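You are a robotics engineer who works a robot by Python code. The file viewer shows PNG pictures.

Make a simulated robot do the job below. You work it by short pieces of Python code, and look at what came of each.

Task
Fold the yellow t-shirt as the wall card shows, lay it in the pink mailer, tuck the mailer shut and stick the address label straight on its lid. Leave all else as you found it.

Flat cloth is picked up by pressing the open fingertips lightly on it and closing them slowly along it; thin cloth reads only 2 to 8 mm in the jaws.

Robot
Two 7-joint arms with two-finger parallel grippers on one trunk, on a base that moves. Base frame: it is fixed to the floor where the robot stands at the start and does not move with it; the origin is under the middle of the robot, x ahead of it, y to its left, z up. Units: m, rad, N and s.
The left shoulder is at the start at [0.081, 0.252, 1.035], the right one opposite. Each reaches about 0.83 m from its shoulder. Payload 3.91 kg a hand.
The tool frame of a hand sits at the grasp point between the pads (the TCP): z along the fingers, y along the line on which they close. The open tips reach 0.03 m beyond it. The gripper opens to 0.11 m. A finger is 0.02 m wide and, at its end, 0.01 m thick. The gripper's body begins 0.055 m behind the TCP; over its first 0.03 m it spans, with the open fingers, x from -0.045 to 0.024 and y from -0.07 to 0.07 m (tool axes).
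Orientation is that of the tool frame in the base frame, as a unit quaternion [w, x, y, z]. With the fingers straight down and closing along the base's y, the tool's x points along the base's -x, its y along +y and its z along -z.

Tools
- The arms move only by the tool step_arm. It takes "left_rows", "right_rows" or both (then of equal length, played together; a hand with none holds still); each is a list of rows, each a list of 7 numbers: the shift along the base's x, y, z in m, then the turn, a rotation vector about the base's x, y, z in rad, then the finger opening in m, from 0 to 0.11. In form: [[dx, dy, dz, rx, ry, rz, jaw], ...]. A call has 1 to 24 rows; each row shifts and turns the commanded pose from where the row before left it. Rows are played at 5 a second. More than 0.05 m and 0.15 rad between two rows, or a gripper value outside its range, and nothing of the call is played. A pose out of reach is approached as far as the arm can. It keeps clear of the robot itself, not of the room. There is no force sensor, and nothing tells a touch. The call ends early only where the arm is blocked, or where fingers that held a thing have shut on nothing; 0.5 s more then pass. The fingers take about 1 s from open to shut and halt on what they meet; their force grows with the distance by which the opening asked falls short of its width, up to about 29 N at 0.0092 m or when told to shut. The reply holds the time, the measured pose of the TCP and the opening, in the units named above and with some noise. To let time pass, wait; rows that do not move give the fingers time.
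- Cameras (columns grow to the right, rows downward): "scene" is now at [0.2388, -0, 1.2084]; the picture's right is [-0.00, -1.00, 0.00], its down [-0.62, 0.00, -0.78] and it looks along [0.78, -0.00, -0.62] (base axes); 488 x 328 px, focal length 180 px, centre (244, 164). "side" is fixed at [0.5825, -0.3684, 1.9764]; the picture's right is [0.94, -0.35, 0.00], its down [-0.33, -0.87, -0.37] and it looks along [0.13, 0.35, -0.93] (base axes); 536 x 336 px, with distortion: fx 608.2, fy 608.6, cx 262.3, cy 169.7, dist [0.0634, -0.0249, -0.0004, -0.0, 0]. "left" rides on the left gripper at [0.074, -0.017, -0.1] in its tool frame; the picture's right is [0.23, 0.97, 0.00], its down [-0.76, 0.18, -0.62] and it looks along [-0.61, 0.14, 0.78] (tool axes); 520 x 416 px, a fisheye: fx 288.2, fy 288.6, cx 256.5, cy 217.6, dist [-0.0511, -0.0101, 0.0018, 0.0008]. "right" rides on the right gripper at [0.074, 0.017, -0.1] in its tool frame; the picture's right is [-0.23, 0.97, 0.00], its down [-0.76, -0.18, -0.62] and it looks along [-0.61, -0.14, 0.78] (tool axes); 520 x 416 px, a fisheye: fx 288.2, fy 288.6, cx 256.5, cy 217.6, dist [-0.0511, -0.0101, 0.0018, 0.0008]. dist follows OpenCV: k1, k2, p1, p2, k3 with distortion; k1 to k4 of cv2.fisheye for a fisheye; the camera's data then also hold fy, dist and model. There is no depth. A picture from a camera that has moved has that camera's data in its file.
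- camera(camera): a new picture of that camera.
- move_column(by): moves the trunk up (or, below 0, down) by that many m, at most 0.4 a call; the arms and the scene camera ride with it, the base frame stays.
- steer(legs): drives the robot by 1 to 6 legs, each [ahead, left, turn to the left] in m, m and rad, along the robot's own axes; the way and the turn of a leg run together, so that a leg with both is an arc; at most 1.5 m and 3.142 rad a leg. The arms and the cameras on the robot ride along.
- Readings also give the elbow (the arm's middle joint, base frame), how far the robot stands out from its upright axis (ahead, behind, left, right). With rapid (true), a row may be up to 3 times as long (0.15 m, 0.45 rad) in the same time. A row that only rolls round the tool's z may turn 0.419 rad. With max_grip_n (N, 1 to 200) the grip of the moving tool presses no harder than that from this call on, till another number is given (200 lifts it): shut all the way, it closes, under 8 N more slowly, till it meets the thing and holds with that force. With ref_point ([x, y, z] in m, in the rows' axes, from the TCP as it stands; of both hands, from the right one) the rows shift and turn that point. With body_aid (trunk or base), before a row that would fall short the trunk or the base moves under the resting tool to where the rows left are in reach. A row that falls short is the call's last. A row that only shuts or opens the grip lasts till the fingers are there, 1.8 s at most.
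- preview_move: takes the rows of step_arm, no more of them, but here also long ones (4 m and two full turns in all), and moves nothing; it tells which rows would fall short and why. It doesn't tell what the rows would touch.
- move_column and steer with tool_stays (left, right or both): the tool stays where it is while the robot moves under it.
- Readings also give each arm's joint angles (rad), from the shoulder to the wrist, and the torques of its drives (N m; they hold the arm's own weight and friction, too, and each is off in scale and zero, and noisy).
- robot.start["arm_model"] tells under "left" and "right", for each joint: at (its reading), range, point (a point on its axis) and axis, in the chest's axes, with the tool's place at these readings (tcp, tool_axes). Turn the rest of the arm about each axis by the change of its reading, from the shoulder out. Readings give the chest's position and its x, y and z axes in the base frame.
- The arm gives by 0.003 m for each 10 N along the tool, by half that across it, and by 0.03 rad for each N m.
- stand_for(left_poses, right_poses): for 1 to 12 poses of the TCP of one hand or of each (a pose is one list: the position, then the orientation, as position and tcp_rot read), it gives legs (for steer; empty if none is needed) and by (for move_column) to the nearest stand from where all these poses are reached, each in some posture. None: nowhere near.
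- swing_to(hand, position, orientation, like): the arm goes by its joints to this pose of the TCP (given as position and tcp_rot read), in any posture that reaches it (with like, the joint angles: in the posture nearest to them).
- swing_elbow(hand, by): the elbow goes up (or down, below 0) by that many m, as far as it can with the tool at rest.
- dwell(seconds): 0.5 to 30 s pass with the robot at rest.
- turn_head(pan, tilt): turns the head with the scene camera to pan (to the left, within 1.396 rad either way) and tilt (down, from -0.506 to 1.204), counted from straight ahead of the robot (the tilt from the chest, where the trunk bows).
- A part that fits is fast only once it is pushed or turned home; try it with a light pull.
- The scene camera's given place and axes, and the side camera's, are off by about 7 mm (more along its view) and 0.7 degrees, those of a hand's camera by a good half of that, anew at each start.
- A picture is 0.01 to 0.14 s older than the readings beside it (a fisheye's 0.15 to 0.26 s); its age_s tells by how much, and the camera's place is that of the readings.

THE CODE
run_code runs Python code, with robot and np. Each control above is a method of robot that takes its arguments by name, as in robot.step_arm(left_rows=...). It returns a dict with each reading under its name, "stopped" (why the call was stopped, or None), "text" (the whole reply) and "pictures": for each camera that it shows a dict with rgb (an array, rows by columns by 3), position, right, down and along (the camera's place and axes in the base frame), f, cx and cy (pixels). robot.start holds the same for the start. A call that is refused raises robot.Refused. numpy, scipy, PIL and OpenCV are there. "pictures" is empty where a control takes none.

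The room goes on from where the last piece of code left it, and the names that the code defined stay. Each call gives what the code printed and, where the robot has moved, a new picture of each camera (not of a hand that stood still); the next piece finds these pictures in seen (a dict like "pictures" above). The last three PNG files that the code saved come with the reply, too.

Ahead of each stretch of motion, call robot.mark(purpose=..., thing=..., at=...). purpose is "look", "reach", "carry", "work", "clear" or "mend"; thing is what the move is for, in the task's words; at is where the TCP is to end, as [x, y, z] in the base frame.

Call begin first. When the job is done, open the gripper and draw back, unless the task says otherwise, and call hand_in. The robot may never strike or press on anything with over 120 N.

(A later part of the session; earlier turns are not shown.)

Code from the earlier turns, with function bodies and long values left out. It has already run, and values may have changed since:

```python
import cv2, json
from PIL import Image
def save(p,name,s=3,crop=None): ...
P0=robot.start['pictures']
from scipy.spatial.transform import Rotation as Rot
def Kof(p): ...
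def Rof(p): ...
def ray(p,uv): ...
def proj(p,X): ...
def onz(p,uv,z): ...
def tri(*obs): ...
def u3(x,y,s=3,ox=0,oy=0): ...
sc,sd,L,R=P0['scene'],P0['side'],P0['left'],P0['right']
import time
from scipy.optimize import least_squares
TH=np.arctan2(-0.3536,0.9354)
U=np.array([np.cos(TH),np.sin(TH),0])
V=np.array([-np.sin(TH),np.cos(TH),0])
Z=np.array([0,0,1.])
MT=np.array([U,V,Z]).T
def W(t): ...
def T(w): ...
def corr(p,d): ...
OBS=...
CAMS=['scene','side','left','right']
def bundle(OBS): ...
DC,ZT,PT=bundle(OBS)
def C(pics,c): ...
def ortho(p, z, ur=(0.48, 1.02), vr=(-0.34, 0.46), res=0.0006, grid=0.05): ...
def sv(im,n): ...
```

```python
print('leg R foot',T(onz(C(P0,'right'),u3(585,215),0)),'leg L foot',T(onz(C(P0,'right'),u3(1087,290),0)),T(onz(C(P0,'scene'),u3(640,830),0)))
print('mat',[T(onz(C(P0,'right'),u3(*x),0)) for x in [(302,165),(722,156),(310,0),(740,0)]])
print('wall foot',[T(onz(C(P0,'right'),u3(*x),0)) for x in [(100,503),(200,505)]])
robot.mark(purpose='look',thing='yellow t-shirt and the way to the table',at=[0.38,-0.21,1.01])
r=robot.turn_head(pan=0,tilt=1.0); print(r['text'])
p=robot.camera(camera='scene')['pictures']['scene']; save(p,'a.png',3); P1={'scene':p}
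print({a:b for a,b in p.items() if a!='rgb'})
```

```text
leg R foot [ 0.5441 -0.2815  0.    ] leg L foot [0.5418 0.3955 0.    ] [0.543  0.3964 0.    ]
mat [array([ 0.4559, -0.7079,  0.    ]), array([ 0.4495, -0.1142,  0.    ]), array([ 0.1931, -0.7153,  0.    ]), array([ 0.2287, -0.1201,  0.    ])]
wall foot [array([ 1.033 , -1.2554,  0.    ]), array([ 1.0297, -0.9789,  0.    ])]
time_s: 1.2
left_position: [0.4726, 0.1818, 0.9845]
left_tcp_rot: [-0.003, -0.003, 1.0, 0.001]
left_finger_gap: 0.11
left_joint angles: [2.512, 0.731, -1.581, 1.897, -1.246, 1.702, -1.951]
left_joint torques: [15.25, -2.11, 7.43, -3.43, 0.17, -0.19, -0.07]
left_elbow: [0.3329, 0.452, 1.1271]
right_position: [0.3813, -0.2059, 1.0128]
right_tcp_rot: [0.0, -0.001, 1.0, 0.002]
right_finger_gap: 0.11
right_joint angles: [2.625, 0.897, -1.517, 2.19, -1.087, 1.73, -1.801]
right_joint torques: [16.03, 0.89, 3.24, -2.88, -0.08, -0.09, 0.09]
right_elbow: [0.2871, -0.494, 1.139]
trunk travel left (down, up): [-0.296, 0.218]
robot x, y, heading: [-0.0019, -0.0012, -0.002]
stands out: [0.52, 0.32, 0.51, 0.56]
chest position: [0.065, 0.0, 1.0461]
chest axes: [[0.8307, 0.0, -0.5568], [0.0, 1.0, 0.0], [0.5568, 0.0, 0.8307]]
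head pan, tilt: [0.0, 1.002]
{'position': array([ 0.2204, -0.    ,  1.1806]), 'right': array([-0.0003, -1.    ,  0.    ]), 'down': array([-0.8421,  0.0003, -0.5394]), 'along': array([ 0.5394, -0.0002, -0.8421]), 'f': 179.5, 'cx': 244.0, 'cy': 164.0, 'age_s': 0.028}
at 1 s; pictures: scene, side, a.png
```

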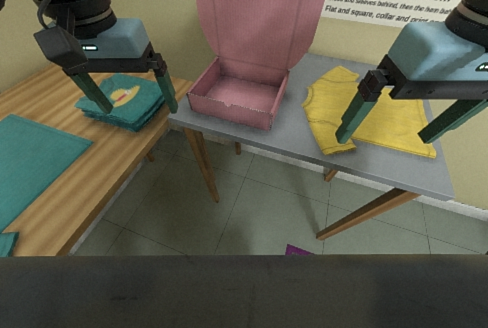

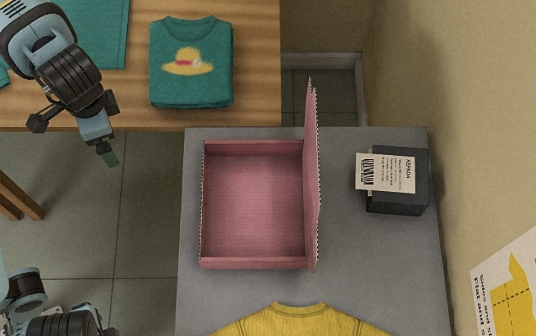

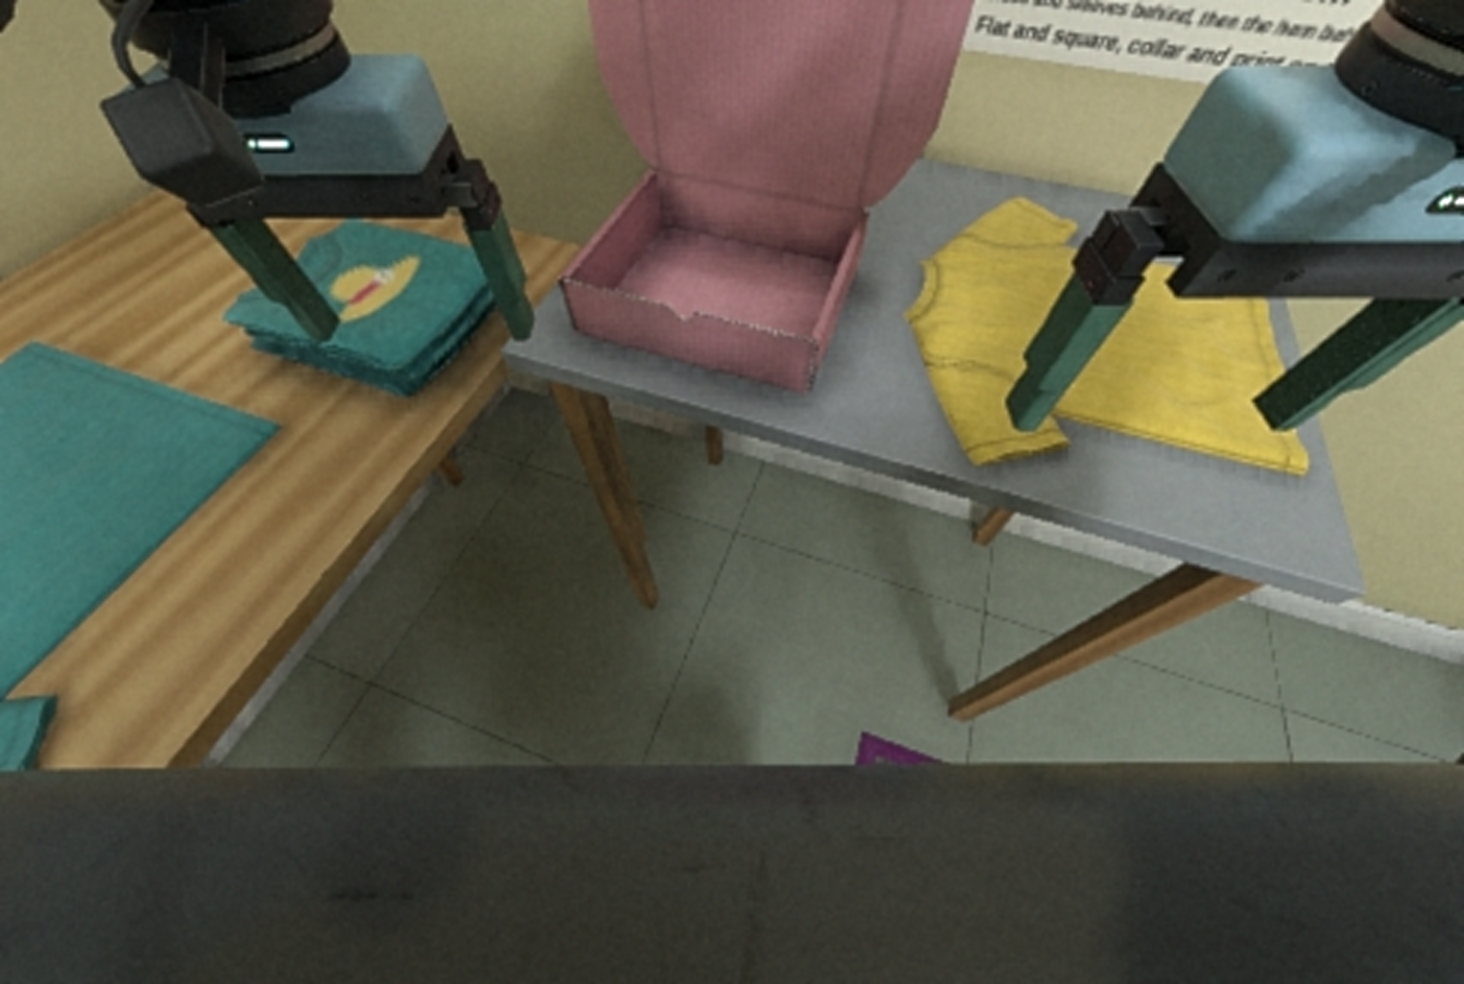

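```python
AM=robot.start['arm_model']
def q2R(q): return Rot.from_quat([q[1],q[2],q[3],q[0]]).as_matrix()
def R2q(Rm):
    x=Rot.from_matrix(Rm).as_quat(); return [x[3],x[0],x[1],x[2]]
def rv(a,ang): return Rot.from_rotvec(np.array(a,float)/np.linalg.norm(a)*ang).as_matrix()
def fk(h,q):
    m=AM[h]; Rm=np.eye(3); t=np.zeros(3); pts=[]
    for i in range(7):
        p=np.array(m['point'][i]); a=np.array(m['axis'][i]); pts.append(Rm@p+t)
        Ri=rv(a,q[i]-m['at'][i]); t=Rm@(p-Ri@p)+t; Rm=Rm@Ri
    return Rm@np.array(m['tcp'])+t, Rm@np.array(m['tool_axes']).T, np.array(pts)
RD=np.array([[-1,0,0],[0,1,0],[0,0,-1.]]).T   # fingers down, closing along v (table frame)
def ori(yaw=0,tu=0,tv=0):
    # table-frame orientation: yaw about z (deg), then fingers lean to point toward +u by tu, toward +v by tv
    return rv([1,0,0],np.radians(tv))@rv([0,1,0],-np.radians(tu))@rv([0,0,1],np.radians(yaw))@RD
def pose(t,Rt): return list(W(t))+R2q(MT@Rt)
zt=ZT+.03
Lp=[pose([.54,-.05,zt],ori()),pose([.94,-.05,zt],ori())]
Rp=[pose([.62,-.27,zt],ori()),pose([.865,-.27,zt],ori())]
s=robot.stand_for(left_poses=Lp,right_poses=Rp); print({k:v for k,v in s.items() if k!='pictures'})
Lp=[pose([.54,-.05,zt],ori()),pose([1.05,-.05,zt],ori())]
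s=robot.stand_for(left_poses=Lp,right_poses=Rp); print(s['text'])
Lp=[pose([.54,-.05,zt],ori()),pose([1.0,-.05,zt],ori())]
s=robot.stand_for(left_poses=Lp,right_poses=Rp); print(s['text'])
```

```text
{'stopped': None, 'text': 'legs: [[0.375, -0.075, 0.0], [0.0, 0.0, -0.524]]\nby: 0.1', 'legs': [[0.375, -0.075, 0.0], [0.0, 0.0, -0.524]], 'by': 0.1}
legs: None
by: None
legs: None
by: None
at 1 s; pictures: scene, side
```

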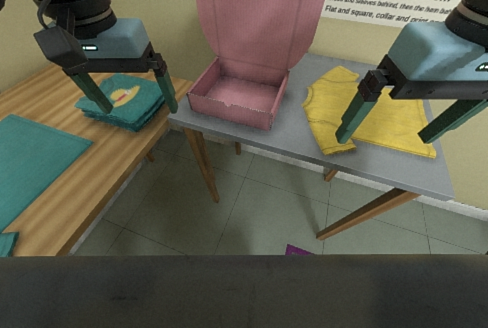

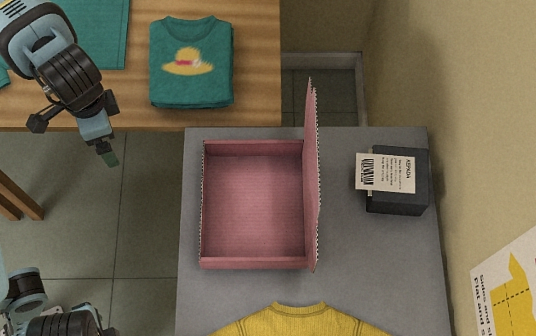

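```python
def test_stand(x,y,h,d=.76):
    Rb=rv(Z,h); Lp=[];Rp=[]
    for sgn,lst in((1,Lp),(-1,Rp)):
        sh=np.array([.081,.252*sgn,1.035])
        for az in (0,50,95):
            a=np.radians(az)*sgn; dv=np.array([np.cos(a),np.sin(a),0.05]); dv/=np.linalg.norm(dv)
            yv=np.cross(Z,dv); yv/=np.linalg.norm(yv); Rm=np.array([np.cross(yv,dv),yv,dv]).T
            lst.append(list(np.array([x,y,0])+Rb@(sh+d*dv))+R2q(Rb@Rm))
    s=robot.stand_for(left_poses=Lp,right_poses=Rp)
    return s['legs'],s['by']
t0=time.time()
for x,y in [(0.075,-.225),(.15,-.225),(.225,-.225),(.15,-.3),(.225,-.15),(.3,-.15)]:
    lg,by=test_stand(x,y,np.radians(-15))
    print((x,y),T([x,y,0])[:2],lg,by,round(time.time()-t0,1))
```

```text
(0.075, -0.225) [ 0.1497 -0.1839] None None 0.1
(0.15, -0.225) [ 0.2199 -0.1574] None None 0.4
(0.225, -0.225) [ 0.29   -0.1309] None None 0.5
(0.15, -0.3) [ 0.2464 -0.2276] None None 0.6
(0.225, -0.15) [ 0.2635 -0.0607] None None 0.7
(0.3, -0.15) [ 0.3337 -0.0342] [[0.375, -0.15, 0.0], [0.0, 0.0, -0.262]] 0.1 0.8
at 1 s; pictures: scene, side
```

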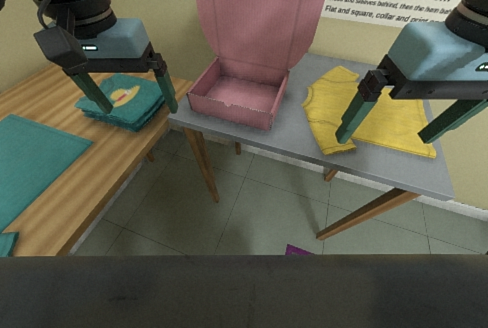

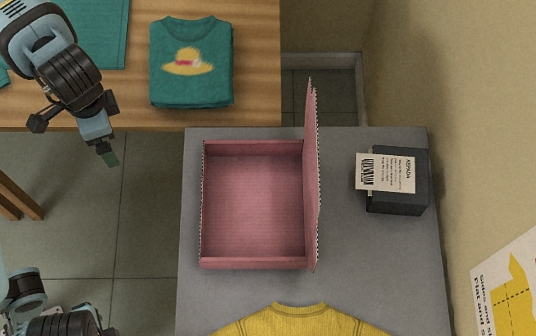

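```python
for d in (.74,.70):
  for x,y in [(-.15,-.15),(0.075,-.225),(.15,-.225),(.225,-.225),(.15,-.3),(.225,-.3),(.225,-.15),(.3,-.15),(.3,-.225),(.45,-.15),(.375,-.3)]:
    lg,by=test_stand(x,y,np.radians(-15),d)
    print(d,(x,y),T([x,y,0])[:2],lg,by, T([lg[0][0],lg[0][1],0])[:2] if lg else None)
```

```text
0.74 (-0.15, -0.15) [-0.0873 -0.1933] [[-0.075, -0.15, 0.0], [0.0, 0.0, -0.262]] 0.0 [-0.0171 -0.1668]
0.74 (0.075, -0.225) [ 0.1497 -0.1839] None None None
0.74 (0.15, -0.225) [ 0.2199 -0.1574] None None None
0.74 (0.225, -0.225) [ 0.29   -0.1309] None None None
0.74 (0.15, -0.3) [ 0.2464 -0.2276] None None None
0.74 (0.225, -0.3) [ 0.3165 -0.2011] None None None
0.74 (0.225, -0.15) [ 0.2635 -0.0607] [[0.375, -0.15, 0.0], [0.0, 0.0, -0.524]] 0.0 [ 0.4038 -0.0077]
0.74 (0.3, -0.15) [ 0.3337 -0.0342] [[0.375, -0.15, 0.0], [0.0, 0.0, -0.262]] 0.1 [ 0.4038 -0.0077]
0.74 (0.3, -0.225) [ 0.3602 -0.1044] None None None
0.74 (0.45, -0.15) [0.474  0.0188] [[0.45, -0.15, 0.0], [0.0, 0.0, -0.262]] 0.1 [0.474  0.0188]
0.74 (0.375, -0.3) [ 0.4569 -0.148 ] None None None
0.7 (-0.15, -0.15) [-0.0873 -0.1933] [[-0.15, -0.15, 0.0], [0.0, 0.0, -0.262]] 0.0 [-0.0873 -0.1933]
0.7 (0.075, -0.225) [ 0.1497 -0.1839] None None None
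0.7 (0.15, -0.225) [ 0.2199 -0.1574] None None None
0.7 (0.225, -0.225) [ 0.29   -0.1309] None None None
0.7 (0.15, -0.3) [ 0.2464 -0.2276] None None None
0.7 (0.225, -0.3) [ 0.3165 -0.2011] None None None
0.7 (0.225, -0.15) [ 0.2635 -0.0607] [[0.375, -0.15, 0.0], [0.0, 0.0, -0.262]] 0.1 [ 0.4038 -0.0077]
0.7 (0.3, -0.15) [ 0.3337 -0.0342] [[0.375, -0.15, 0.0], [0.0, 0.0, -0.262]] 0.1 [ 0.4038 -0.0077]
0.7 (0.3, -0.225) [ 0.3602 -0.1044] [[0.375, -0.15, 0.0], [0.0, 0.0, -0.262]] 0.1 [ 0.4038 -0.0077]
0.7 (0.45, -0.15) [0.474  0.0188] [[0.45, -0.15, 0.0], [0.0, 0.0, -0.262]] 0.1 [0.474  0.0188]
0.7 (0.375, -0.3) [ 0.4569 -0.148 ] None None None
at 1 s; pictures: scene, side
```

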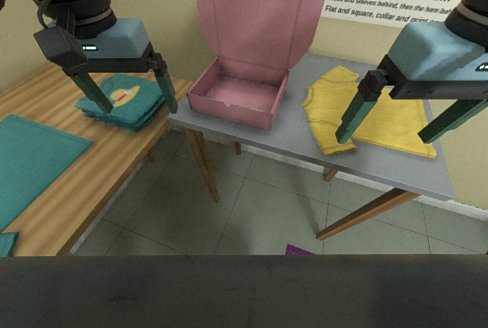

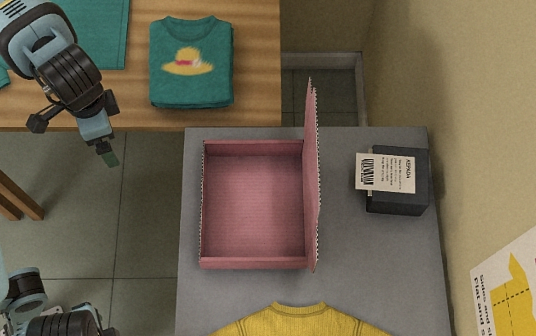

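```python
X,e=tri((C(P1,'scene'),u3(864,732)),(C(P0,'left'),u3(437,29)),(C(P0,'right'),u3(722,156))); print(T(X),e)
for c in('left','right'):
    print(c,[onz(C(P0,c),(x,0),0)[:2].round(2).tolist() for x in range(80,460,50)])
for d in (.70,):
  for y in np.arange(0.15,-.8,-.075):
    row=''
    for x in np.arange(-.3,.55,.075):
        lg,by=test_stand(x,y,np.radians(-15),d)
        if lg is None: row+='    None     '
        elif not lg: row+='    here     '
        else: row+=' (%2d,%2d,%3d) '%(round((lg[0][0]-x)/.075),round((lg[0][1]-y)/.075),round(np.degrees(lg[-1][2])))
    print('%6.3f'%y,row)
save(P0['side'],'a.png',6,(0,200,200,336)); save(P0['right'],'b.png',6,(80,0,280,120))
```

```text
[ 0.4475 -0.1144  0.0187] [array([-0.5,  0.2]), array([-0.7,  0.4]), array([-0.3, -0.1])]
left [[0.31, -0.6], [0.33, -0.35], [0.33, -0.14], [0.31, 0.04], [0.27, 0.22], [0.21, 0.39], [0.11, 0.57], [-0.02, 0.79]]
right [[-0.14, -0.85], [-0.0, -0.62], [0.09, -0.43], [0.16, -0.25], [0.2, -0.07], [0.22, 0.11], [0.22, 0.33], [0.2, 0.59]]
 0.150  ( 0, 0,-15)  ( 0, 0,-15)  ( 0, 0,-15)  ( 0, 0,-15)  ( 0, 0,-15)  ( 0, 0,-15)  ( 0, 0,-15)  ( 0, 0,-15)  ( 0, 0,-15)  (-1, 0,-15)     None         None     
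 0.075  ( 0, 0,-15)  ( 0, 0,-15)  ( 0, 0,-15)  ( 0, 0,-15)  ( 0, 0,-15)  ( 0, 0,-15)  ( 0, 0,-15)  ( 0, 0,-15)  ( 0, 0,-15)  ( 0,-1,-15)     None         None     
 0.000  ( 0, 0,-15)  ( 0, 0,-15)  ( 0, 0,-15)  ( 0, 0,-15)  ( 0, 0,-15)  ( 0, 0,-15)  ( 0, 0,-15)  ( 0, 0,-15)  ( 0, 0,-15)  ( 0, 0,-15)  ( 0,-1,-15)     None     
-0.075  ( 0, 0,-15)  ( 0, 0,-15)  ( 0, 0,-15)  ( 0, 0,-15)  ( 0, 0,-15)  ( 2, 0,-15)  ( 1, 0,-15)  ( 0, 0,-15)  ( 0, 0,-15)  ( 0, 0,-15)  ( 0, 0,-15)  (-1, 0,-15) 
-0.150  ( 0, 0,-15)  ( 0, 0,-15)  ( 0, 0,-15)  ( 0, 0,-15)  ( 0, 0,-15)  ( 1, 1,-30)  ( 1, 1,-15)  ( 2, 0,-15)  ( 1, 0,-15)  ( 1, 0,-15)  ( 0, 0,-15)  (-1, 0,-15) 
-0.225  ( 0, 0,-15)  ( 0, 0,-15)  ( 0, 0,-15)  ( 0, 0,-15)  ( 0, 1,-15)     None         None         None      ( 1, 1,-15)  ( 1, 1,-15)  ( 0, 1,-15)     None     
-0.300  ( 0, 0,-15)  ( 0, 0,-15)  ( 0, 0,-15)  ( 0, 0,-15)  (-1, 0,-15)     None         None         None         None         None         None         None     
-0.375  ( 0, 0,-15)  ( 0, 0,-15)  ( 0, 0,-15)  ( 0, 1,-15)  (-1, 1,-15)     None         None         None         None         None         None         None     
-0.450  ( 1, 0,-15)  ( 0, 0,-15)  ( 0, 0,-15)  (-1, 0,-15)     None         None         None         None         None         None         None         None     
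-0.525  ( 2, 0,-15)  ( 1, 0,-15)  ( 0, 0,-15)  (-1, 0,-15)     None         None         None         None         None         None         None         None     
-0.600     None      ( 1, 1,-15)  ( 0, 1,-15)  (-1, 1,-15)     None         None         None         None         None         None         None         None     
-0.675     None         None         None         None         None         None         None         None         None         None         None         None     
-0.750     None         None         None         None      ( 3,-1,-15)  ( 2,-1,-15)  ( 2,-1,-15)  ( 1,-1,  0)  ( 1,-1,  0)  ( 1,-1,-15)  ( 0,-1,-15)     None
at 1 s; pictures: scene, side, a.png, b.png
```

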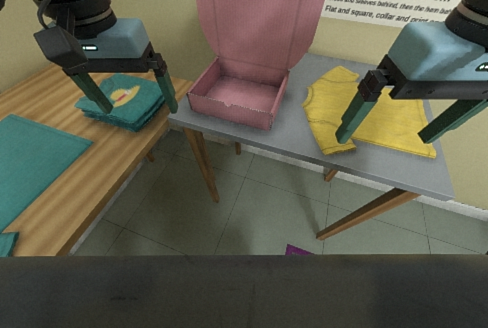

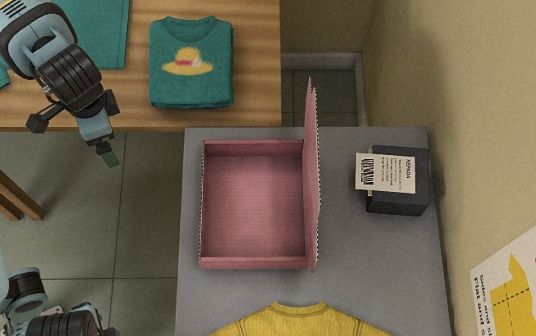

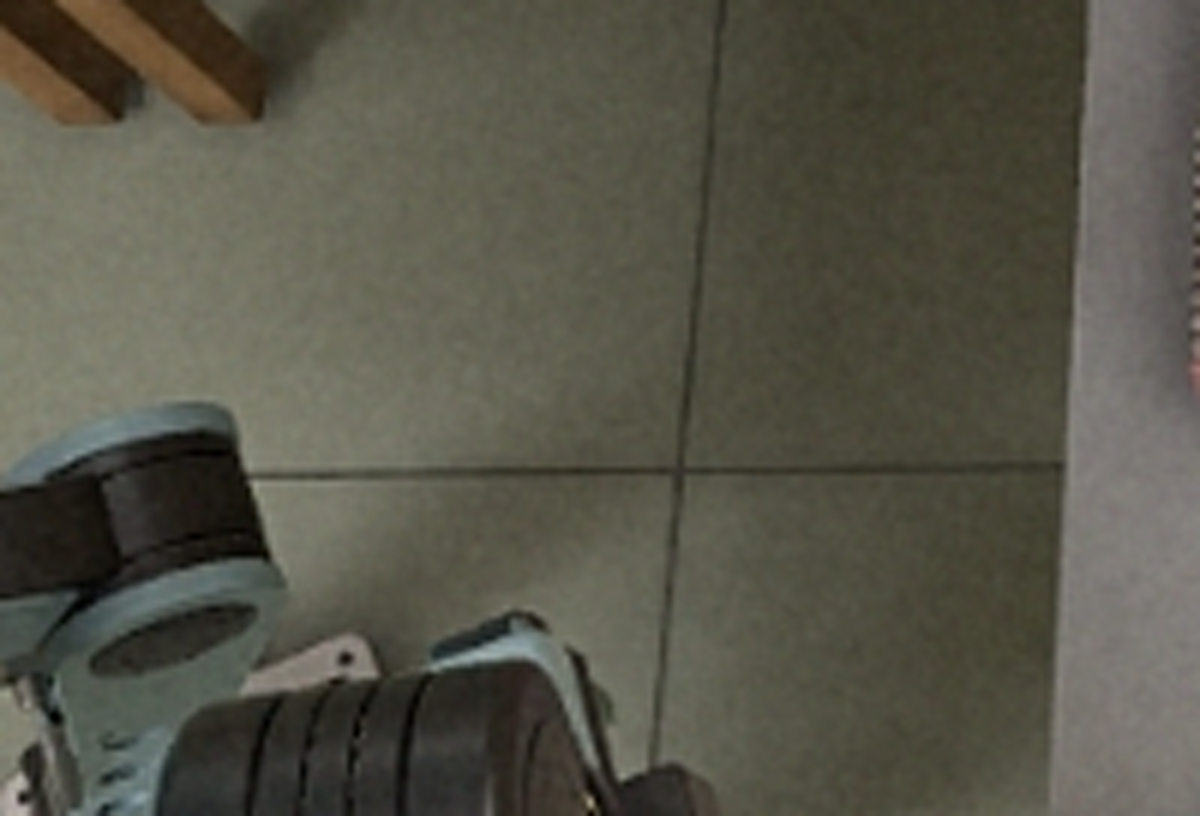

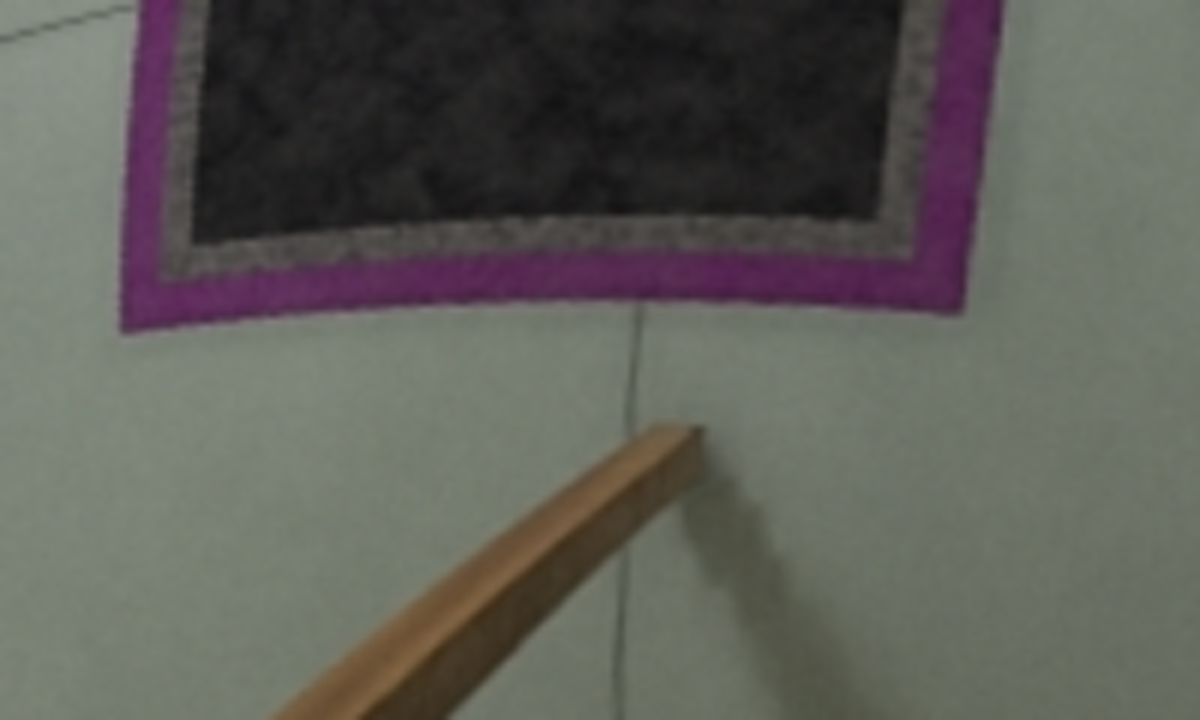

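```python
r=robot.preview_move(left_rows=[[0.0,-0.15,0,0,0,0,.05],[-.1,0,-.1,0,0,0,.05]])
print({k:v for k,v in r.items() if k!='pictures'})
r=robot.preview_move(left_rows=[[0.3,-0.15,-.15,0,0,0,.05]])
print({k:v for k,v in r.items() if k!='pictures'})
for z in (0.1,.2,.3,.5,.8): print(z,onz(C(P0,'side'),(59,306),z))
```

```text
{'stopped': None, 'text': 'every row is in reach', 'every row is in reach': ''}
{'stopped': None, 'text': 'left hand would fall short: row 1 (row 1: the arm is stretched; short by 0.095 m and 0.0 rad; no clear posture reaches the last pose from here; it does with the base 0.2 m ahead and 0.0 to the left; with body_aid the robot looks for a place from which the rows are in reach)', 'left hand would fall short': 'row 1 (row 1: the arm is stretched; short by 0.095 m and 0.0 rad; no clear posture reaches the last pose from here; it does with the base 0.2 m ahead and 0.0 to the left; with body_aid the robot looks for a place from which the rows are in reach)'}
0.1 [0.1118 0.1361 0.1   ]
0.2 [0.1369 0.1092 0.2   ]
0.3 [0.162  0.0823 0.3   ]
0.5 [0.2121 0.0285 0.5   ]
0.8 [ 0.2873 -0.0521  0.8   ]
at 1 s; pictures: scene, side
```

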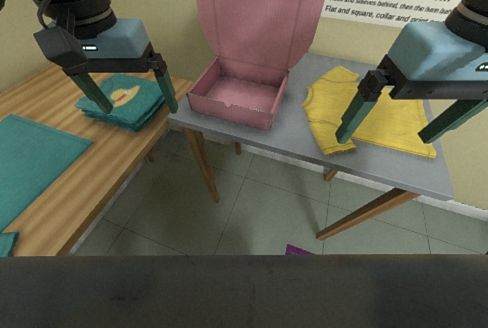

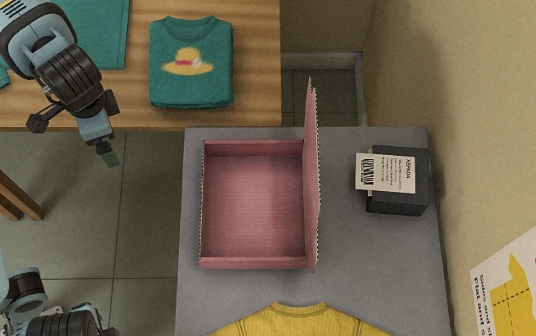

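```python
robot.mark(purpose='reach',thing='yellow t-shirt',at=list(W([.55,-.06,.83])))
r=robot.move_column(by=0.19,tool_stays='both'); print(r['text']); S=r
p=robot.camera(camera='scene')['pictures']['scene']; save(p,'a.png',3); P2={'scene':p}
print({a:b for a,b in p.items() if a!='rgb'})
```

```text
time_s: 4.8
left_position: [0.4724, 0.1813, 0.9836]
left_tcp_rot: [-0.005, -0.003, 1.0, 0.001]
left_finger_gap: 0.11
left_joint angles: [1.923, 0.648, -1.887, 1.752, -1.524, 1.314, -2.051]
left_joint torques: [17.41, -0.7, 7.99, -1.9, 0.18, -0.17, -0.02]
left_elbow: [0.3091, 0.43, 1.2521]
right_position: [0.3812, -0.2063, 1.0121]
right_tcp_rot: [-0.001, -0.002, 1.0, 0.001]
right_finger_gap: 0.11
right_joint angles: [2.023, 0.852, -1.909, 2.149, -1.555, 1.344, -1.874]
right_joint torques: [19.43, 2.38, 3.99, -0.41, -0.06, -0.03, 0.09]
right_elbow: [0.2649, -0.484, 1.2709]
trunk travel left (down, up): [-0.486, 0.028]
robot x, y, heading: [-0.0019, -0.0012, -0.002]
stands out: [0.52, 0.28, 0.5, 0.56]
chest position: [0.008, -0.0001, 1.2364]
chest axes: [[0.9695, 0.0, -0.2452], [0.0, 1.0, 0.0], [0.2452, 0.0, 0.9695]]
head pan, tilt: [0.0, 1.002]
{'position': array([ 0.124 , -0.    ,  1.3925]), 'right': array([-0.0003, -1.    ,  0.    ]), 'down': array([-0.8421,  0.0003, -0.5393]), 'along': array([ 0.5393, -0.0002, -0.8421]), 'f': 179.5, 'cx': 244.0, 'cy': 164.0, 'age_s': 0.023}
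at 5 s; pictures: scene, side, a.png
```

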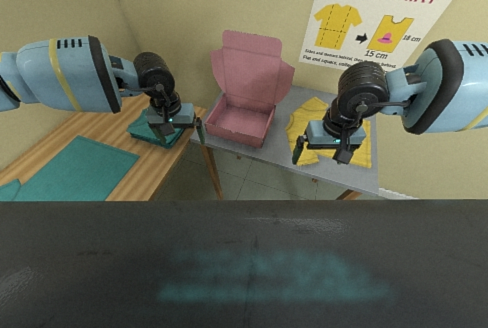

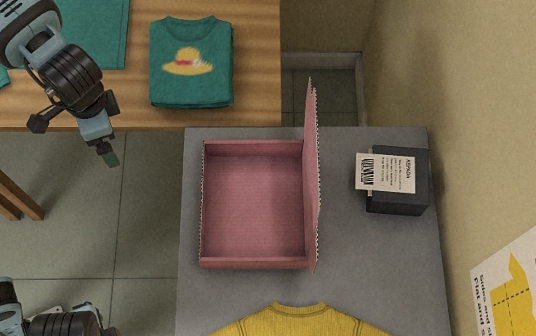

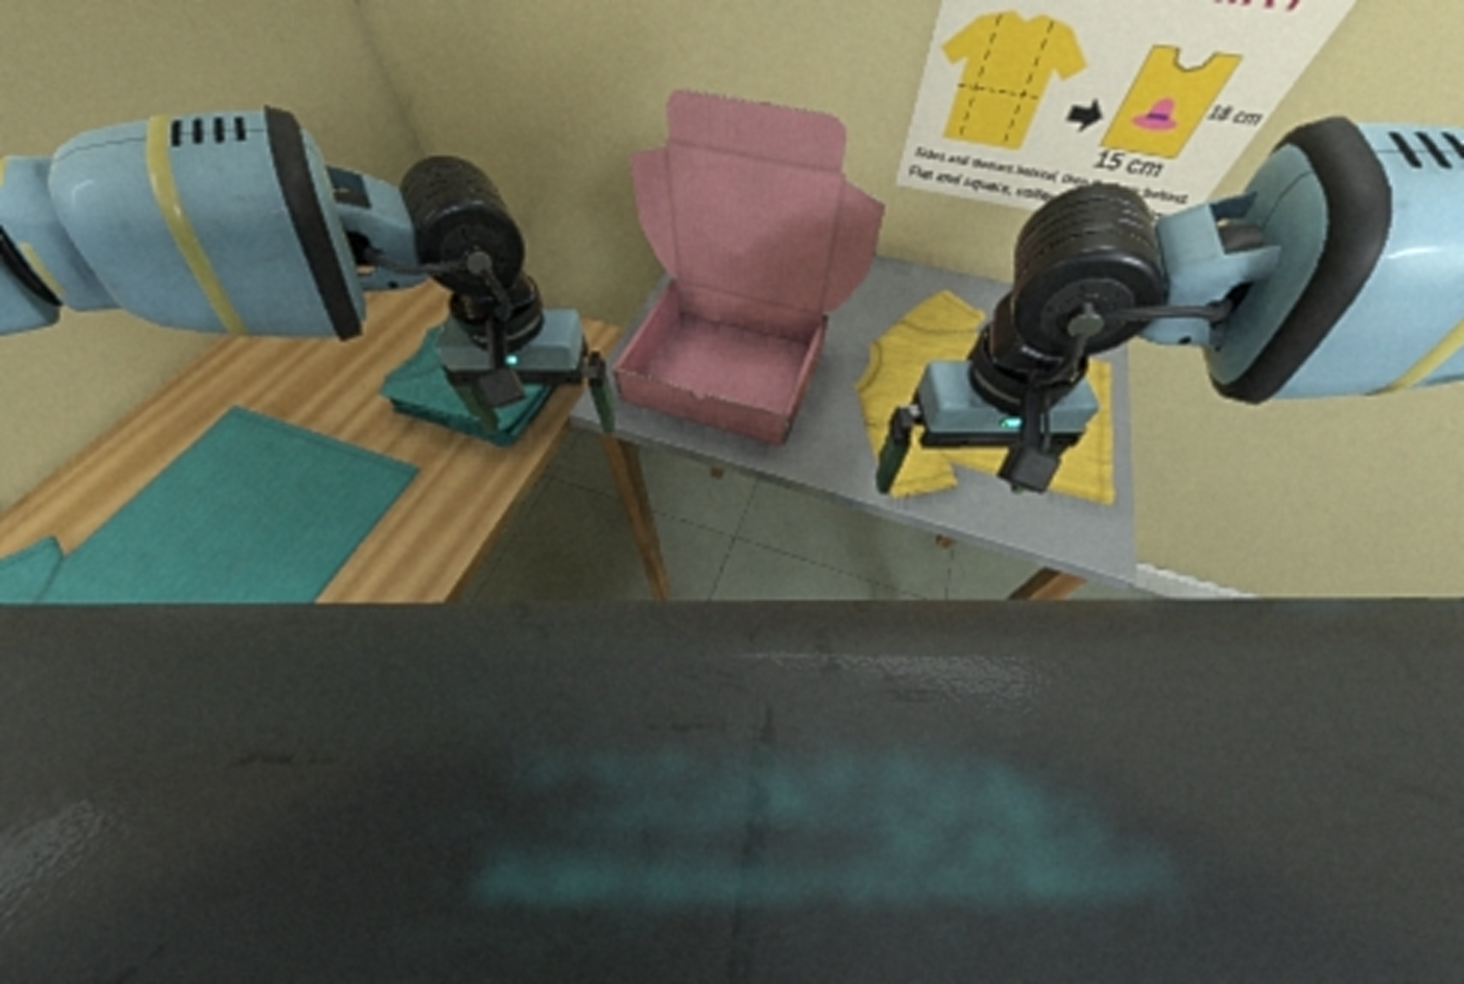

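```python
def chest_of(r): return np.array(r['chest position']),np.array(r['chest axes']).T
def fkw(h,q,ch):
    p,Rm,pts=fk(h,q); return ch[0]+ch[1]@p, ch[1]@Rm, ch[0]+pts@ch[1].T
def jac(h,q):
    m=AM[h]; Rm=np.eye(3); t=np.zeros(3); ps=[];ax=[]
    for i in range(7):
        p=np.array(m['point'][i]); a=np.array(m['axis'][i]); ps.append(Rm@p+t); ax.append(Rm@a)
        Ri=rv(a,q[i]-m['at'][i]); t=Rm@(p-Ri@p)+t; Rm=Rm@Ri
    e=Rm@np.array(m['tcp'])+t
    J=np.array([np.r_[np.cross(a,e-p),a] for p,a in zip(ps,ax)]).T
    return J,e,Rm@np.array(m['tool_axes']).T
def ik(h,q,pw,Rw,ch,it=25):
    q=np.array(q,float); pc=ch[1].T@(pw-ch[0]); Rc=ch[1].T@Rw; rg=np.array(AM[h]['range'])
    for _ in range(it):
        J,e,Rm=jac(h,q); err=np.r_[pc-e,Rot.from_matrix(Rc@Rm.T).as_rotvec()]
        if np.linalg.norm(err)<2e-4: break
        dq=J.T@np.linalg.solve(J@J.T+1e-4*np.eye(6),err); dq*=min(1,.2/np.abs(dq).max())
        q=np.clip(q+dq,rg[:,0],rg[:,1])
    return q,np.linalg.norm(err[:3])+.1*np.linalg.norm(err[3:])
c0=chest_of(robot.start); c1=chest_of(S)
for h in('left','right'):
    p,Rm,pts=fkw(h,S[h+'_joint angles'],c1); print(p,S[h+'_position'],pts[3],S[h+'_elbow'],pts[1])
    q=robot.start[h+'_joint angles']
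    for a in np.linspace(0,1,11):
        ch=(c0[0]*(1-a)+c1[0]*a, rv([0,1,0],.5905*(1-a)+.2477*a)); q,e=ik(h,q,np.array(S[h+'_position']),q2R(S[h+'_tcp_rot']),ch)
    print(q,S[h+'_joint angles'],fkw(h,q,c1)[2][3])
def chest_at(u,v,hd):  # in table frame
    Rb=rv(Z,np.radians(hd)); return np.array([u,v,0])+Rb@np.array([.008,0,1.2364]), Rb@rv([0,1,0],.2477)
# lid outline (table frame)
def lidpt(v,s): return np.array([.755+s*np.sin(.1),v,.865+s*np.cos(.1)])
LID=np.array([lidpt(v,s) for v in np.arange(.13,.37,.02) for s in np.arange(0,.265,.02)]+[lidpt(v,s) for v in(.07,.09,.11) for s in np.arange(.06,.2,.02)])
def segd(P,a,b):
    t=np.clip((P-a)@(b-a)/((b-a)@(b-a)),0,1); return np.linalg.norm(P-a-t[:,None]*(b-a),axis=1).min()
def lidclear(h,q,ch):
    p,Rm,pts=fkw(h,q,ch); el,wr=pts[3],pts[5]
    return min(segd(LID,pts[1],el)-.065,segd(LID,el,el+.7*(wr-el))-.068,segd(LID,el,wr)-.045,segd(LID,wr,wr+Rm[:,2]*.07)-.06,segd(LID,p-Rm[:,2]*.08+Rm[:,1]*.05,p-Rm[:,2]*.08-Rm[:,1]*.05)-.035)
def sim(h,q,ch,way):
    out=[]; p,Rm,_=fkw(h,q,ch)
    for t,Rt in way:
        t=np.array(t,float); n=int(np.linalg.norm(t-p)/.03+Rot.from_matrix(Rt@Rm.T).magnitude()/.15)+1; w=Rot.from_matrix(Rt@Rm.T).as_rotvec(); cl=9
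        for a in np.linspace(0,1,n+1)[1:]:
            q,e=ik(h,q,p+(t-p)*a,Rot.from_rotvec(w*a).as_matrix()@Rm,ch); cl=min(cl,lidclear(h,q,ch))
        p,Rm=t,Rt; pts=fkw(h,q,ch)[2]
        out.append((t,q.round(2),'err %.3f'%e,'elb',pts[3].round(2),'lid %.3f'%cl))
    return out,q
for st in [(.30,0,-15),(.36,0,-20),(.40,0,-20)]:
    print(st); ch=chest_at(*st)
    q,e=ik('left',S['left_joint angles'],np.array([.6,-.0,.95]),ori(),ch,100)
    o,_=sim('left',q,ch,[((.55,-.06,.83),ori(0,20)),((.67,-.06,.93),ori()),((.785,-.06,.835),ori(0,-20)),((.92,-.06,.83),ori(0,10)),((.82,-.06,.93),ori(0,20)),((.70,-.06,.835),ori(0,40))])
    for x in o: print('  L',*x)
    q,e=ik('right',S['right_joint angles'],np.array([.6,-.28,.95]),ori(),ch,100)
    o,_=sim('right',q,ch,[((.62,-.27,.83),ori(0,20)),((.715,-.27,.835),ori(0,-20)),((.865,-.27,.83),ori(0,10)),((.77,-.27,.835),ori(0,40))])
    for x in o: print('  R',*x)
```

```text
[0.4724 0.1818 0.9828] [0.4724, 0.1813, 0.9836] [0.3094 0.4301 1.2517] [0.3091, 0.43, 1.2521] [0.0274 0.2519 1.2315]
[ 1.9256  0.6468 -1.8883  1.7523 -1.5221  1.3137 -2.0511] [1.923, 0.648, -1.887, 1.752, -1.524, 1.314, -2.051] [0.3095 0.4297 1.2524]
[ 0.3811 -0.2063  1.012 ] [0.3812, -0.2063, 1.0121] [ 0.2649 -0.4839  1.2706] [0.2649, -0.484, 1.2709] [ 0.0274 -0.2521  1.2315]
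[ 2.025   0.8521 -1.911   2.1489 -1.554   1.3421 -1.8741] [2.023, 0.852, -1.909, 2.149, -1.555, 1.344, -1.874] [ 0.2648 -0.484   1.271 ]
(0.3, 0, -15)
  L [ 0.55 -0.06  0.83] [ 1.59 -0.01 -2.17  2.06 -2.3   1.47 -0.59] err 0.000 elb [0.69 0.13 1.14] lid 0.015
  L [ 0.67 -0.06  0.93] [ 1.82  0.31 -1.92  1.9  -1.68  1.24 -1.28] err 0.000 elb [0.73 0.23 1.22] lid 0.016
  L [ 0.785 -0.06   0.835] [ 1.55  0.18 -1.84  1.02 -1.31  1.33 -2.1 ] err 0.000 elb [0.71 0.18 1.14] lid -0.055
  L [ 0.92 -0.06  0.83] [ 1.59  0.08 -1.95  0.77 -1.61  1.04 -2.1 ] err 0.000 elb [0.7  0.15 1.14] lid -0.051
  L [ 0.82 -0.06  0.93] [ 1.9   0.28 -2.05  1.62 -1.9   1.14 -1.4 ] err 0.000 elb [0.72 0.22 1.24] lid -0.035
  L [ 0.7   -0.06   0.835] [ 1.69  0.06 -2.27  1.86 -2.49  1.45 -0.69] err 0.000 elb [0.71 0.15 1.17] lid 0.015
  R [ 0.62 -0.27  0.83] [ 1.6   0.76 -2.09  2.11 -2.49  1.03 -1.69] err 0.000 elb [ 0.45 -0.52  1.16] lid 0.301
  R [ 0.715 -0.27   0.835] [ 1.64  0.32 -2.    1.2  -1.34  1.35 -2.57] err 0.000 elb [ 0.55 -0.41  1.16] lid 0.256
  R [ 0.865 -0.27   0.83 ] [ 1.6   0.16 -1.95  0.83 -1.54  0.96 -2.67] err 0.000 elb [ 0.57 -0.36  1.15] lid 0.255
  R [ 0.77  -0.27   0.835] [ 1.61  0.56 -2.08  1.73 -2.76  0.82 -1.53] err 0.000 elb [ 0.5  -0.47  1.15] lid 0.256
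(0.36, 0, -20)
  L [ 0.55 -0.06  0.83] [ 1.53 -0.11 -2.21  2.13 -2.28  1.58 -0.35] err 0.000 elb [0.74 0.07 1.12] lid -0.029
  L [ 0.67 -0.06  0.93] [ 1.82  0.35 -1.94  2.12 -1.77  1.25 -0.99] err 0.000 elb [0.8  0.2  1.22] lid -0.025
  L [ 0.785 -0.06   0.835] [ 1.58  0.38 -1.9   1.43 -1.38  1.2  -1.81] err 0.000 elb [0.79 0.21 1.15] lid -0.049
  L [ 0.92 -0.06  0.83] [ 1.67  0.32 -2.02  1.29 -1.78  1.02 -1.69] err 0.000 elb [0.8  0.19 1.17] lid -0.043
  L [ 0.82 -0.06  0.93] [ 1.9   0.39 -2.05  1.9  -2.    1.25 -1.15] err 0.000 elb [0.81 0.21 1.24] lid -0.026
  L [ 0.7   -0.06   0.835] [ 1.62  0.05 -2.27  2.   -2.49  1.64 -0.53] err 0.000 elb [0.77 0.11 1.15] lid -0.037
  R [ 0.62 -0.27  0.83] [ 1.57  0.75 -2.12  2.22 -2.59  1.08 -1.66] err 0.000 elb [ 0.46 -0.53  1.15] lid 0.301
  R [ 0.715 -0.27   0.835] [ 1.66  0.34 -2.02  1.4  -1.4   1.31 -2.47] err 0.000 elb [ 0.57 -0.43  1.17] lid 0.256
  R [ 0.865 -0.27   0.83 ] [ 1.64  0.21 -1.99  1.12 -1.66  0.94 -2.49] err 0.000 elb [ 0.59 -0.4   1.16] lid 0.255
  R [ 0.77  -0.27   0.835] [ 1.56  0.58 -2.07  1.87 -2.84  0.89 -1.54] err 0.000 elb [ 0.51 -0.49  1.14] lid 0.256
(0.4, 0, -20)
  L [ 0.55 -0.06  0.83] [ 1.5  -0.22 -2.23  2.12 -2.25  1.61 -0.24] err 0.000 elb [0.76 0.04 1.11] lid -0.017
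  L [ 0.67 -0.06  0.93] [ 1.81  0.28 -1.94  2.19 -1.81  1.27 -0.84] err 0.000 elb [0.84 0.18 1.22] lid -0.013
  L [ 0.785 -0.06   0.835] [ 1.59  0.39 -1.92  1.58 -1.43  1.15 -1.68] err 0.000 elb [0.84 0.22 1.15] lid -0.027
  L [ 0.92 -0.06  0.83] [ 1.68  0.35 -2.05  1.45 -1.85  1.04 -1.53] err 0.000 elb [0.84 0.2  1.17] lid -0.022
  L [ 0.82 -0.06  0.93] [ 1.89  0.36 -2.04  2.   -2.03  1.3  -1.02] err 0.000 elb [0.85 0.2  1.24] lid -0.001
  L [ 0.7   -0.06   0.835] [ 1.59 -0.03 -2.28  2.04 -2.46  1.72 -0.44] err 0.000 elb [0.8  0.09 1.14] lid -0.027
  R [ 0.62 -0.27  0.83] [ 1.53  0.81 -2.17  2.32 -2.69  1.13 -1.61] err 0.000 elb [ 0.48 -0.54  1.15] lid 0.301
  R [ 0.715 -0.27   0.835] [ 1.68  0.42 -2.06  1.59 -1.44  1.27 -2.36] err 0.000 elb [ 0.59 -0.46  1.17] lid 0.256
  R [ 0.865 -0.27   0.83 ] [ 1.67  0.31 -2.02  1.35 -1.76  0.93 -2.33] err 0.000 elb [ 0.61 -0.43  1.17] lid 0.255
  R [ 0.77  -0.27   0.835] [ 1.5   0.66 -2.04  2.   -2.86  0.98 -1.54] err 0.016 elb [ 0.52 -0.51  1.13] lid 0.256
at 5 s; pictures: none, as the robot has not moved
```

```python
def swivel(h,q,ch,dz):
    q=np.array(q,float); p,Rm,pts=fkw(h,q,ch); z0=pts[3][2]; rg=np.array(AM[h]['range'])
    for _ in range(300):
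        z=fkw(h,q,ch)[2][3][2]
        if abs(z-z0-dz)<.002: break
        n=np.linalg.svd(jac(h,q)[0])[2][-1]; g=(fkw(h,q+1e-3*n,ch)[2][3][2]-z)/1e-3
        if abs(g)<.01: break
        qn=q+n*np.sign(g)*np.sign(z0+dz-z)*.02
        if (qn<rg[:,0]+.03).any() or (qn>rg[:,1]-.03).any(): break
        q,_=ik(h,qn,p,Rm,ch)
    return q
for st in [(.30,0,-15),(.36,0,-20),(.36,0,0)]:
  for dz in (-.2,.1,.18):
    print(st,dz); ch=chest_at(*st)
    q,e=ik('left',S['left_joint angles'],np.array([.6,-.0,.95]),ori(),ch,100); q=swivel('left',q,ch,dz)
    o,_=sim('left',q,ch,[((.55,-.06,.83),ori(0,20)),((.67,-.06,.93),ori()),((.785,-.06,.835),ori(0,-20)),((.92,-.06,.83),ori(0,10)),((.82,-.06,.93),ori(0,20)),((.70,-.06,.835),ori(0,40))])
    for x in o: print('  L',*x)
```

```text
(0.3, 0, -15) -0.2
  L [ 0.55 -0.06  0.83] [ 0.99  0.21 -1.66  2.06 -2.73  1.88 -1.13] err 0.000 elb [0.62 0.22 0.99] lid 0.050
  L [ 0.67 -0.06  0.93] [ 1.19  0.31 -1.22  1.9  -2.11  1.86 -1.48] err 0.000 elb [0.67 0.24 1.05] lid 0.034
  L [ 0.785 -0.06   0.835] [ 1.23  0.16 -1.17  1.02 -1.92  1.67 -2.11] err 0.000 elb [0.67 0.19 1.06] lid -0.053
  L [ 0.92 -0.06  0.83] [ 1.34  0.09 -1.27  0.77 -2.23  1.29 -2.2 ] err 0.000 elb [0.68 0.16 1.08] lid -0.061
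  L [ 0.82 -0.06  0.93] [ 1.34  0.34 -1.31  1.62 -2.37  1.63 -1.71] err 0.000 elb [0.69 0.24 1.09] lid -0.061
  L [ 0.7   -0.06   0.835] [ 1.24  0.28 -1.78  1.86 -2.86  1.69 -1.17] err 0.000 elb [0.67 0.23 1.05] lid -0.003
(0.3, 0, -15) 0.1
  L [ 0.55 -0.06  0.83] [ 1.85 -0.23 -2.38  2.06 -2.16  1.17 -0.35] err 0.000 elb [0.68 0.06 1.22] lid 0.090
  L [ 0.67 -0.06  0.93] [ 2.1   0.17 -2.23  1.9  -1.47  0.91 -1.27] err 0.000 elb [0.71 0.18 1.31] lid 0.075
  L [ 0.785 -0.06   0.835] [ 1.67  0.13 -2.1   1.02 -1.06  1.2  -2.15] err 0.000 elb [0.71 0.17 1.17] lid -0.037
  L [ 0.92 -0.06  0.83] [ 1.68  0.03 -2.23  0.77 -1.33  0.92 -2.11] err 0.000 elb [0.7  0.14 1.17] lid -0.033
  L [ 0.82 -0.06  0.93] [ 2.13  0.1  -2.4   1.62 -1.66  0.83 -1.33] err 0.000 elb [0.71 0.17 1.31] lid -0.015
  L [ 0.7   -0.06   0.835] [ 1.92 -0.2  -2.54  1.86 -2.31  1.2  -0.41] err 0.000 elb [0.68 0.07 1.24] lid 0.046
(0.3, 0, -15) 0.18
  L [ 0.55 -0.06  0.83] [ 2.   -0.4  -2.48  2.06 -2.1   0.97 -0.21] err 0.000 elb [0.64 0.02 1.26] lid 0.140
  L [ 0.67 -0.06  0.93] [ 2.23  0.04 -2.39  1.9  -1.31  0.72 -1.32] err 0.000 elb [0.69 0.15 1.35] lid 0.092
  L [ 0.785 -0.06   0.835] [ 1.72  0.1  -2.22  1.02 -0.93  1.14 -2.19] err 0.000 elb [0.71 0.16 1.18] lid -0.028
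  L [ 0.92 -0.06  0.83] [ 1.72 -0.   -2.37  0.77 -1.18  0.87 -2.13] err 0.000 elb [0.7  0.13 1.18] lid -0.025
  L [ 0.82 -0.06  0.93] [ 2.23 -0.02 -2.57  1.62 -1.51  0.66 -1.32] err 0.000 elb [0.69 0.13 1.34] lid -0.003
  L [ 0.7   -0.06   0.835] [ 1.94 -0.23 -2.57  1.86 -2.3   1.17 -0.39] err 0.000 elb [0.68 0.07 1.24] lid 0.046
(0.36, 0, -20) -0.2
  L [ 0.55 -0.06  0.83] [ 1.01  0.15 -1.81  2.13 -2.69  1.96 -0.85] err 0.000 elb [0.69 0.17 0.99] lid -0.032
  L [ 0.67 -0.06  0.93] [ 1.2   0.39 -1.33  2.12 -2.08  1.84 -1.2 ] err 0.000 elb [0.75 0.23 1.05] lid -0.047
  L [ 0.785 -0.06   0.835] [ 1.16  0.38 -1.25  1.43 -1.84  1.62 -1.83] err 0.000 elb [0.75 0.23 1.04] lid -0.067
  L [ 0.92 -0.06  0.83] [ 1.27  0.36 -1.34  1.29 -2.23  1.39 -1.87] err 0.000 elb [0.76 0.22 1.07] lid -0.066
  L [ 0.82 -0.06  0.93] [ 1.32  0.46 -1.37  1.9  -2.35  1.72 -1.47] err 0.000 elb [0.77 0.25 1.09] lid -0.065
  L [ 0.7   -0.06   0.835] [ 1.21  0.27 -1.87  2.   -2.86  1.87 -0.98] err 0.000 elb [0.74 0.19 1.04] lid -0.058
(0.36, 0, -20) 0.1
  L [ 0.55 -0.06  0.83] [ 1.78 -0.32 -2.37  2.13 -2.14  1.3  -0.14] err 0.000 elb [0.72 0.   1.2 ] lid 0.071
  L [ 0.67 -0.06  0.93] [ 2.11  0.19 -2.23  2.12 -1.62  0.91 -0.94] err 0.000 elb [0.79 0.15 1.31] lid 0.064
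  L [ 0.785 -0.06   0.835] [ 1.74  0.3  -2.16  1.43 -1.15  1.03 -1.87] err 0.000 elb [0.8  0.19 1.19] lid -0.029
  L [ 0.92 -0.06  0.83] [ 1.83  0.22 -2.33  1.29 -1.53  0.82 -1.67] err 0.000 elb [0.8  0.16 1.21] lid -0.025
  L [ 0.82 -0.06  0.93] [ 2.16  0.2  -2.38  1.9  -1.84  0.93 -1.02] err 0.000 elb [0.79 0.16 1.32] lid 0.004
  L [ 0.7   -0.06   0.835] [ 1.85 -0.19 -2.49  2.   -2.31  1.4  -0.27] err 0.000 elb [0.75 0.04 1.22] lid 0.046
(0.36, 0, -20) 0.18
  L [ 0.55 -0.06  0.83] [ 1.86 -0.4  -2.41  2.13 -2.11  1.19 -0.07] err 0.000 elb [ 0.7  -0.01  1.22] lid 0.120
  L [ 0.67 -0.06  0.93] [ 2.2   0.11 -2.32  2.12 -1.57  0.79 -0.94] err 0.000 elb [0.77 0.13 1.34] lid 0.084
  L [ 0.785 -0.06   0.835] [ 1.78  0.28 -2.22  1.43 -1.08  0.98 -1.9 ] err 0.000 elb [0.8  0.18 1.2 ] lid -0.023
  L [ 0.92 -0.06  0.83] [ 1.87  0.17 -2.42  1.29 -1.45  0.76 -1.68] err 0.000 elb [0.8  0.15 1.22] lid -0.018
  L [ 0.82 -0.06  0.93] [ 2.24  0.11 -2.48  1.9  -1.79  0.81 -0.98] err 0.000 elb [0.77 0.14 1.35] lid 0.014
  L [ 0.7   -0.06   0.835] [ 1.91 -0.28 -2.56  2.   -2.25  1.31 -0.19] err 0.000 elb [0.73 0.02 1.24] lid 0.046
(0.36, 0, 0) -0.2
  L [ 0.55 -0.06  0.83] [ 1.04 -0.02 -1.86  2.   -2.69  1.86 -1.12] err 0.000 elb [0.62 0.22 0.99] lid 0.051
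  L [ 0.67 -0.06  0.93] [ 1.24  0.06 -1.38  1.84 -2.11  1.84 -1.49] err 0.000 elb [0.67 0.24 1.05] lid 0.036
  L [ 0.785 -0.06   0.835] [ 1.25 -0.12 -1.32  0.93 -1.91  1.66 -2.14] err 0.000 elb [0.67 0.18 1.06] lid -0.050
  L [ 0.92 -0.06  0.83] [ 1.36 -0.22 -1.41  0.63 -2.19  1.25 -2.24] err 0.000 elb [0.67 0.15 1.09] lid -0.056
  L [ 0.82 -0.06  0.93] [ 1.4   0.06 -1.46  1.56 -2.34  1.6  -1.7 ] err 0.000 elb [0.69 0.24 1.1 ] lid -0.061
  L [ 0.7   -0.06   0.835] [ 1.25  0.02 -1.9   1.81 -2.86  1.69 -1.2 ] err 0.000 elb [0.66 0.23 1.04] lid -0.002
(0.36, 0, 0) 0.1
  L [ 0.55 -0.06  0.83] [ 1.72 -0.4  -2.29  2.   -2.19  1.31 -0.5 ] err 0.000 elb [0.68 0.1  1.18] lid 0.051
  L [ 0.67 -0.06  0.93] [ 1.94 -0.04 -2.02  1.84 -1.57  1.1  -1.29] err 0.000 elb [0.72 0.21 1.26] lid 0.049
  L [ 0.785 -0.06   0.835] [ 1.58 -0.14 -1.97  0.93 -1.22  1.31 -2.14] err 0.000 elb [0.7  0.18 1.14] lid -0.050
  L [ 0.92 -0.06  0.83] [ 1.59 -0.26 -2.09  0.63 -1.49  1.02 -2.16] err 0.000 elb [0.69 0.14 1.14] lid -0.047
  L [ 0.82 -0.06  0.93] [ 2.01 -0.1  -2.17  1.56 -1.75  0.99 -1.38] err 0.000 elb [0.71 0.2  1.28] lid -0.025
  L [ 0.7   -0.06   0.835] [ 1.82 -0.37 -2.42  1.81 -2.36  1.3  -0.57] err 0.000 elb [0.69 0.11 1.21] lid 0.038
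(0.36, 0, 0) 0.18
  L [ 0.55 -0.06  0.83] [ 1.72 -0.4  -2.29  2.   -2.19  1.31 -0.5 ] err 0.000 elb [0.68 0.1  1.18] lid 0.051
  L [ 0.67 -0.06  0.93] [ 1.94 -0.04 -2.02  1.84 -1.57  1.1  -1.29] err 0.000 elb [0.72 0.21 1.26] lid 0.049
  L [ 0.785 -0.06   0.835] [ 1.58 -0.14 -1.97  0.93 -1.22  1.31 -2.14] err 0.000 elb [0.7  0.18 1.14] lid -0.050
  L [ 0.92 -0.06  0.83] [ 1.59 -0.26 -2.09  0.63 -1.49  1.02 -2.16] err 0.000 elb [0.69 0.14 1.14] lid -0.047
  L [ 0.82 -0.06  0.93] [ 2.01 -0.1  -2.17  1.56 -1.75  0.99 -1.38] err 0.000 elb [0.71 0.2  1.28] lid -0.025
  L [ 0.7   -0.06   0.835] [ 1.82 -0.37 -2.42  1.81 -2.36  1.3  -0.57] err 0.000 elb [0.69 0.11 1.21] lid 0.038
at 5 s; pictures: none, as the robot has not moved
```

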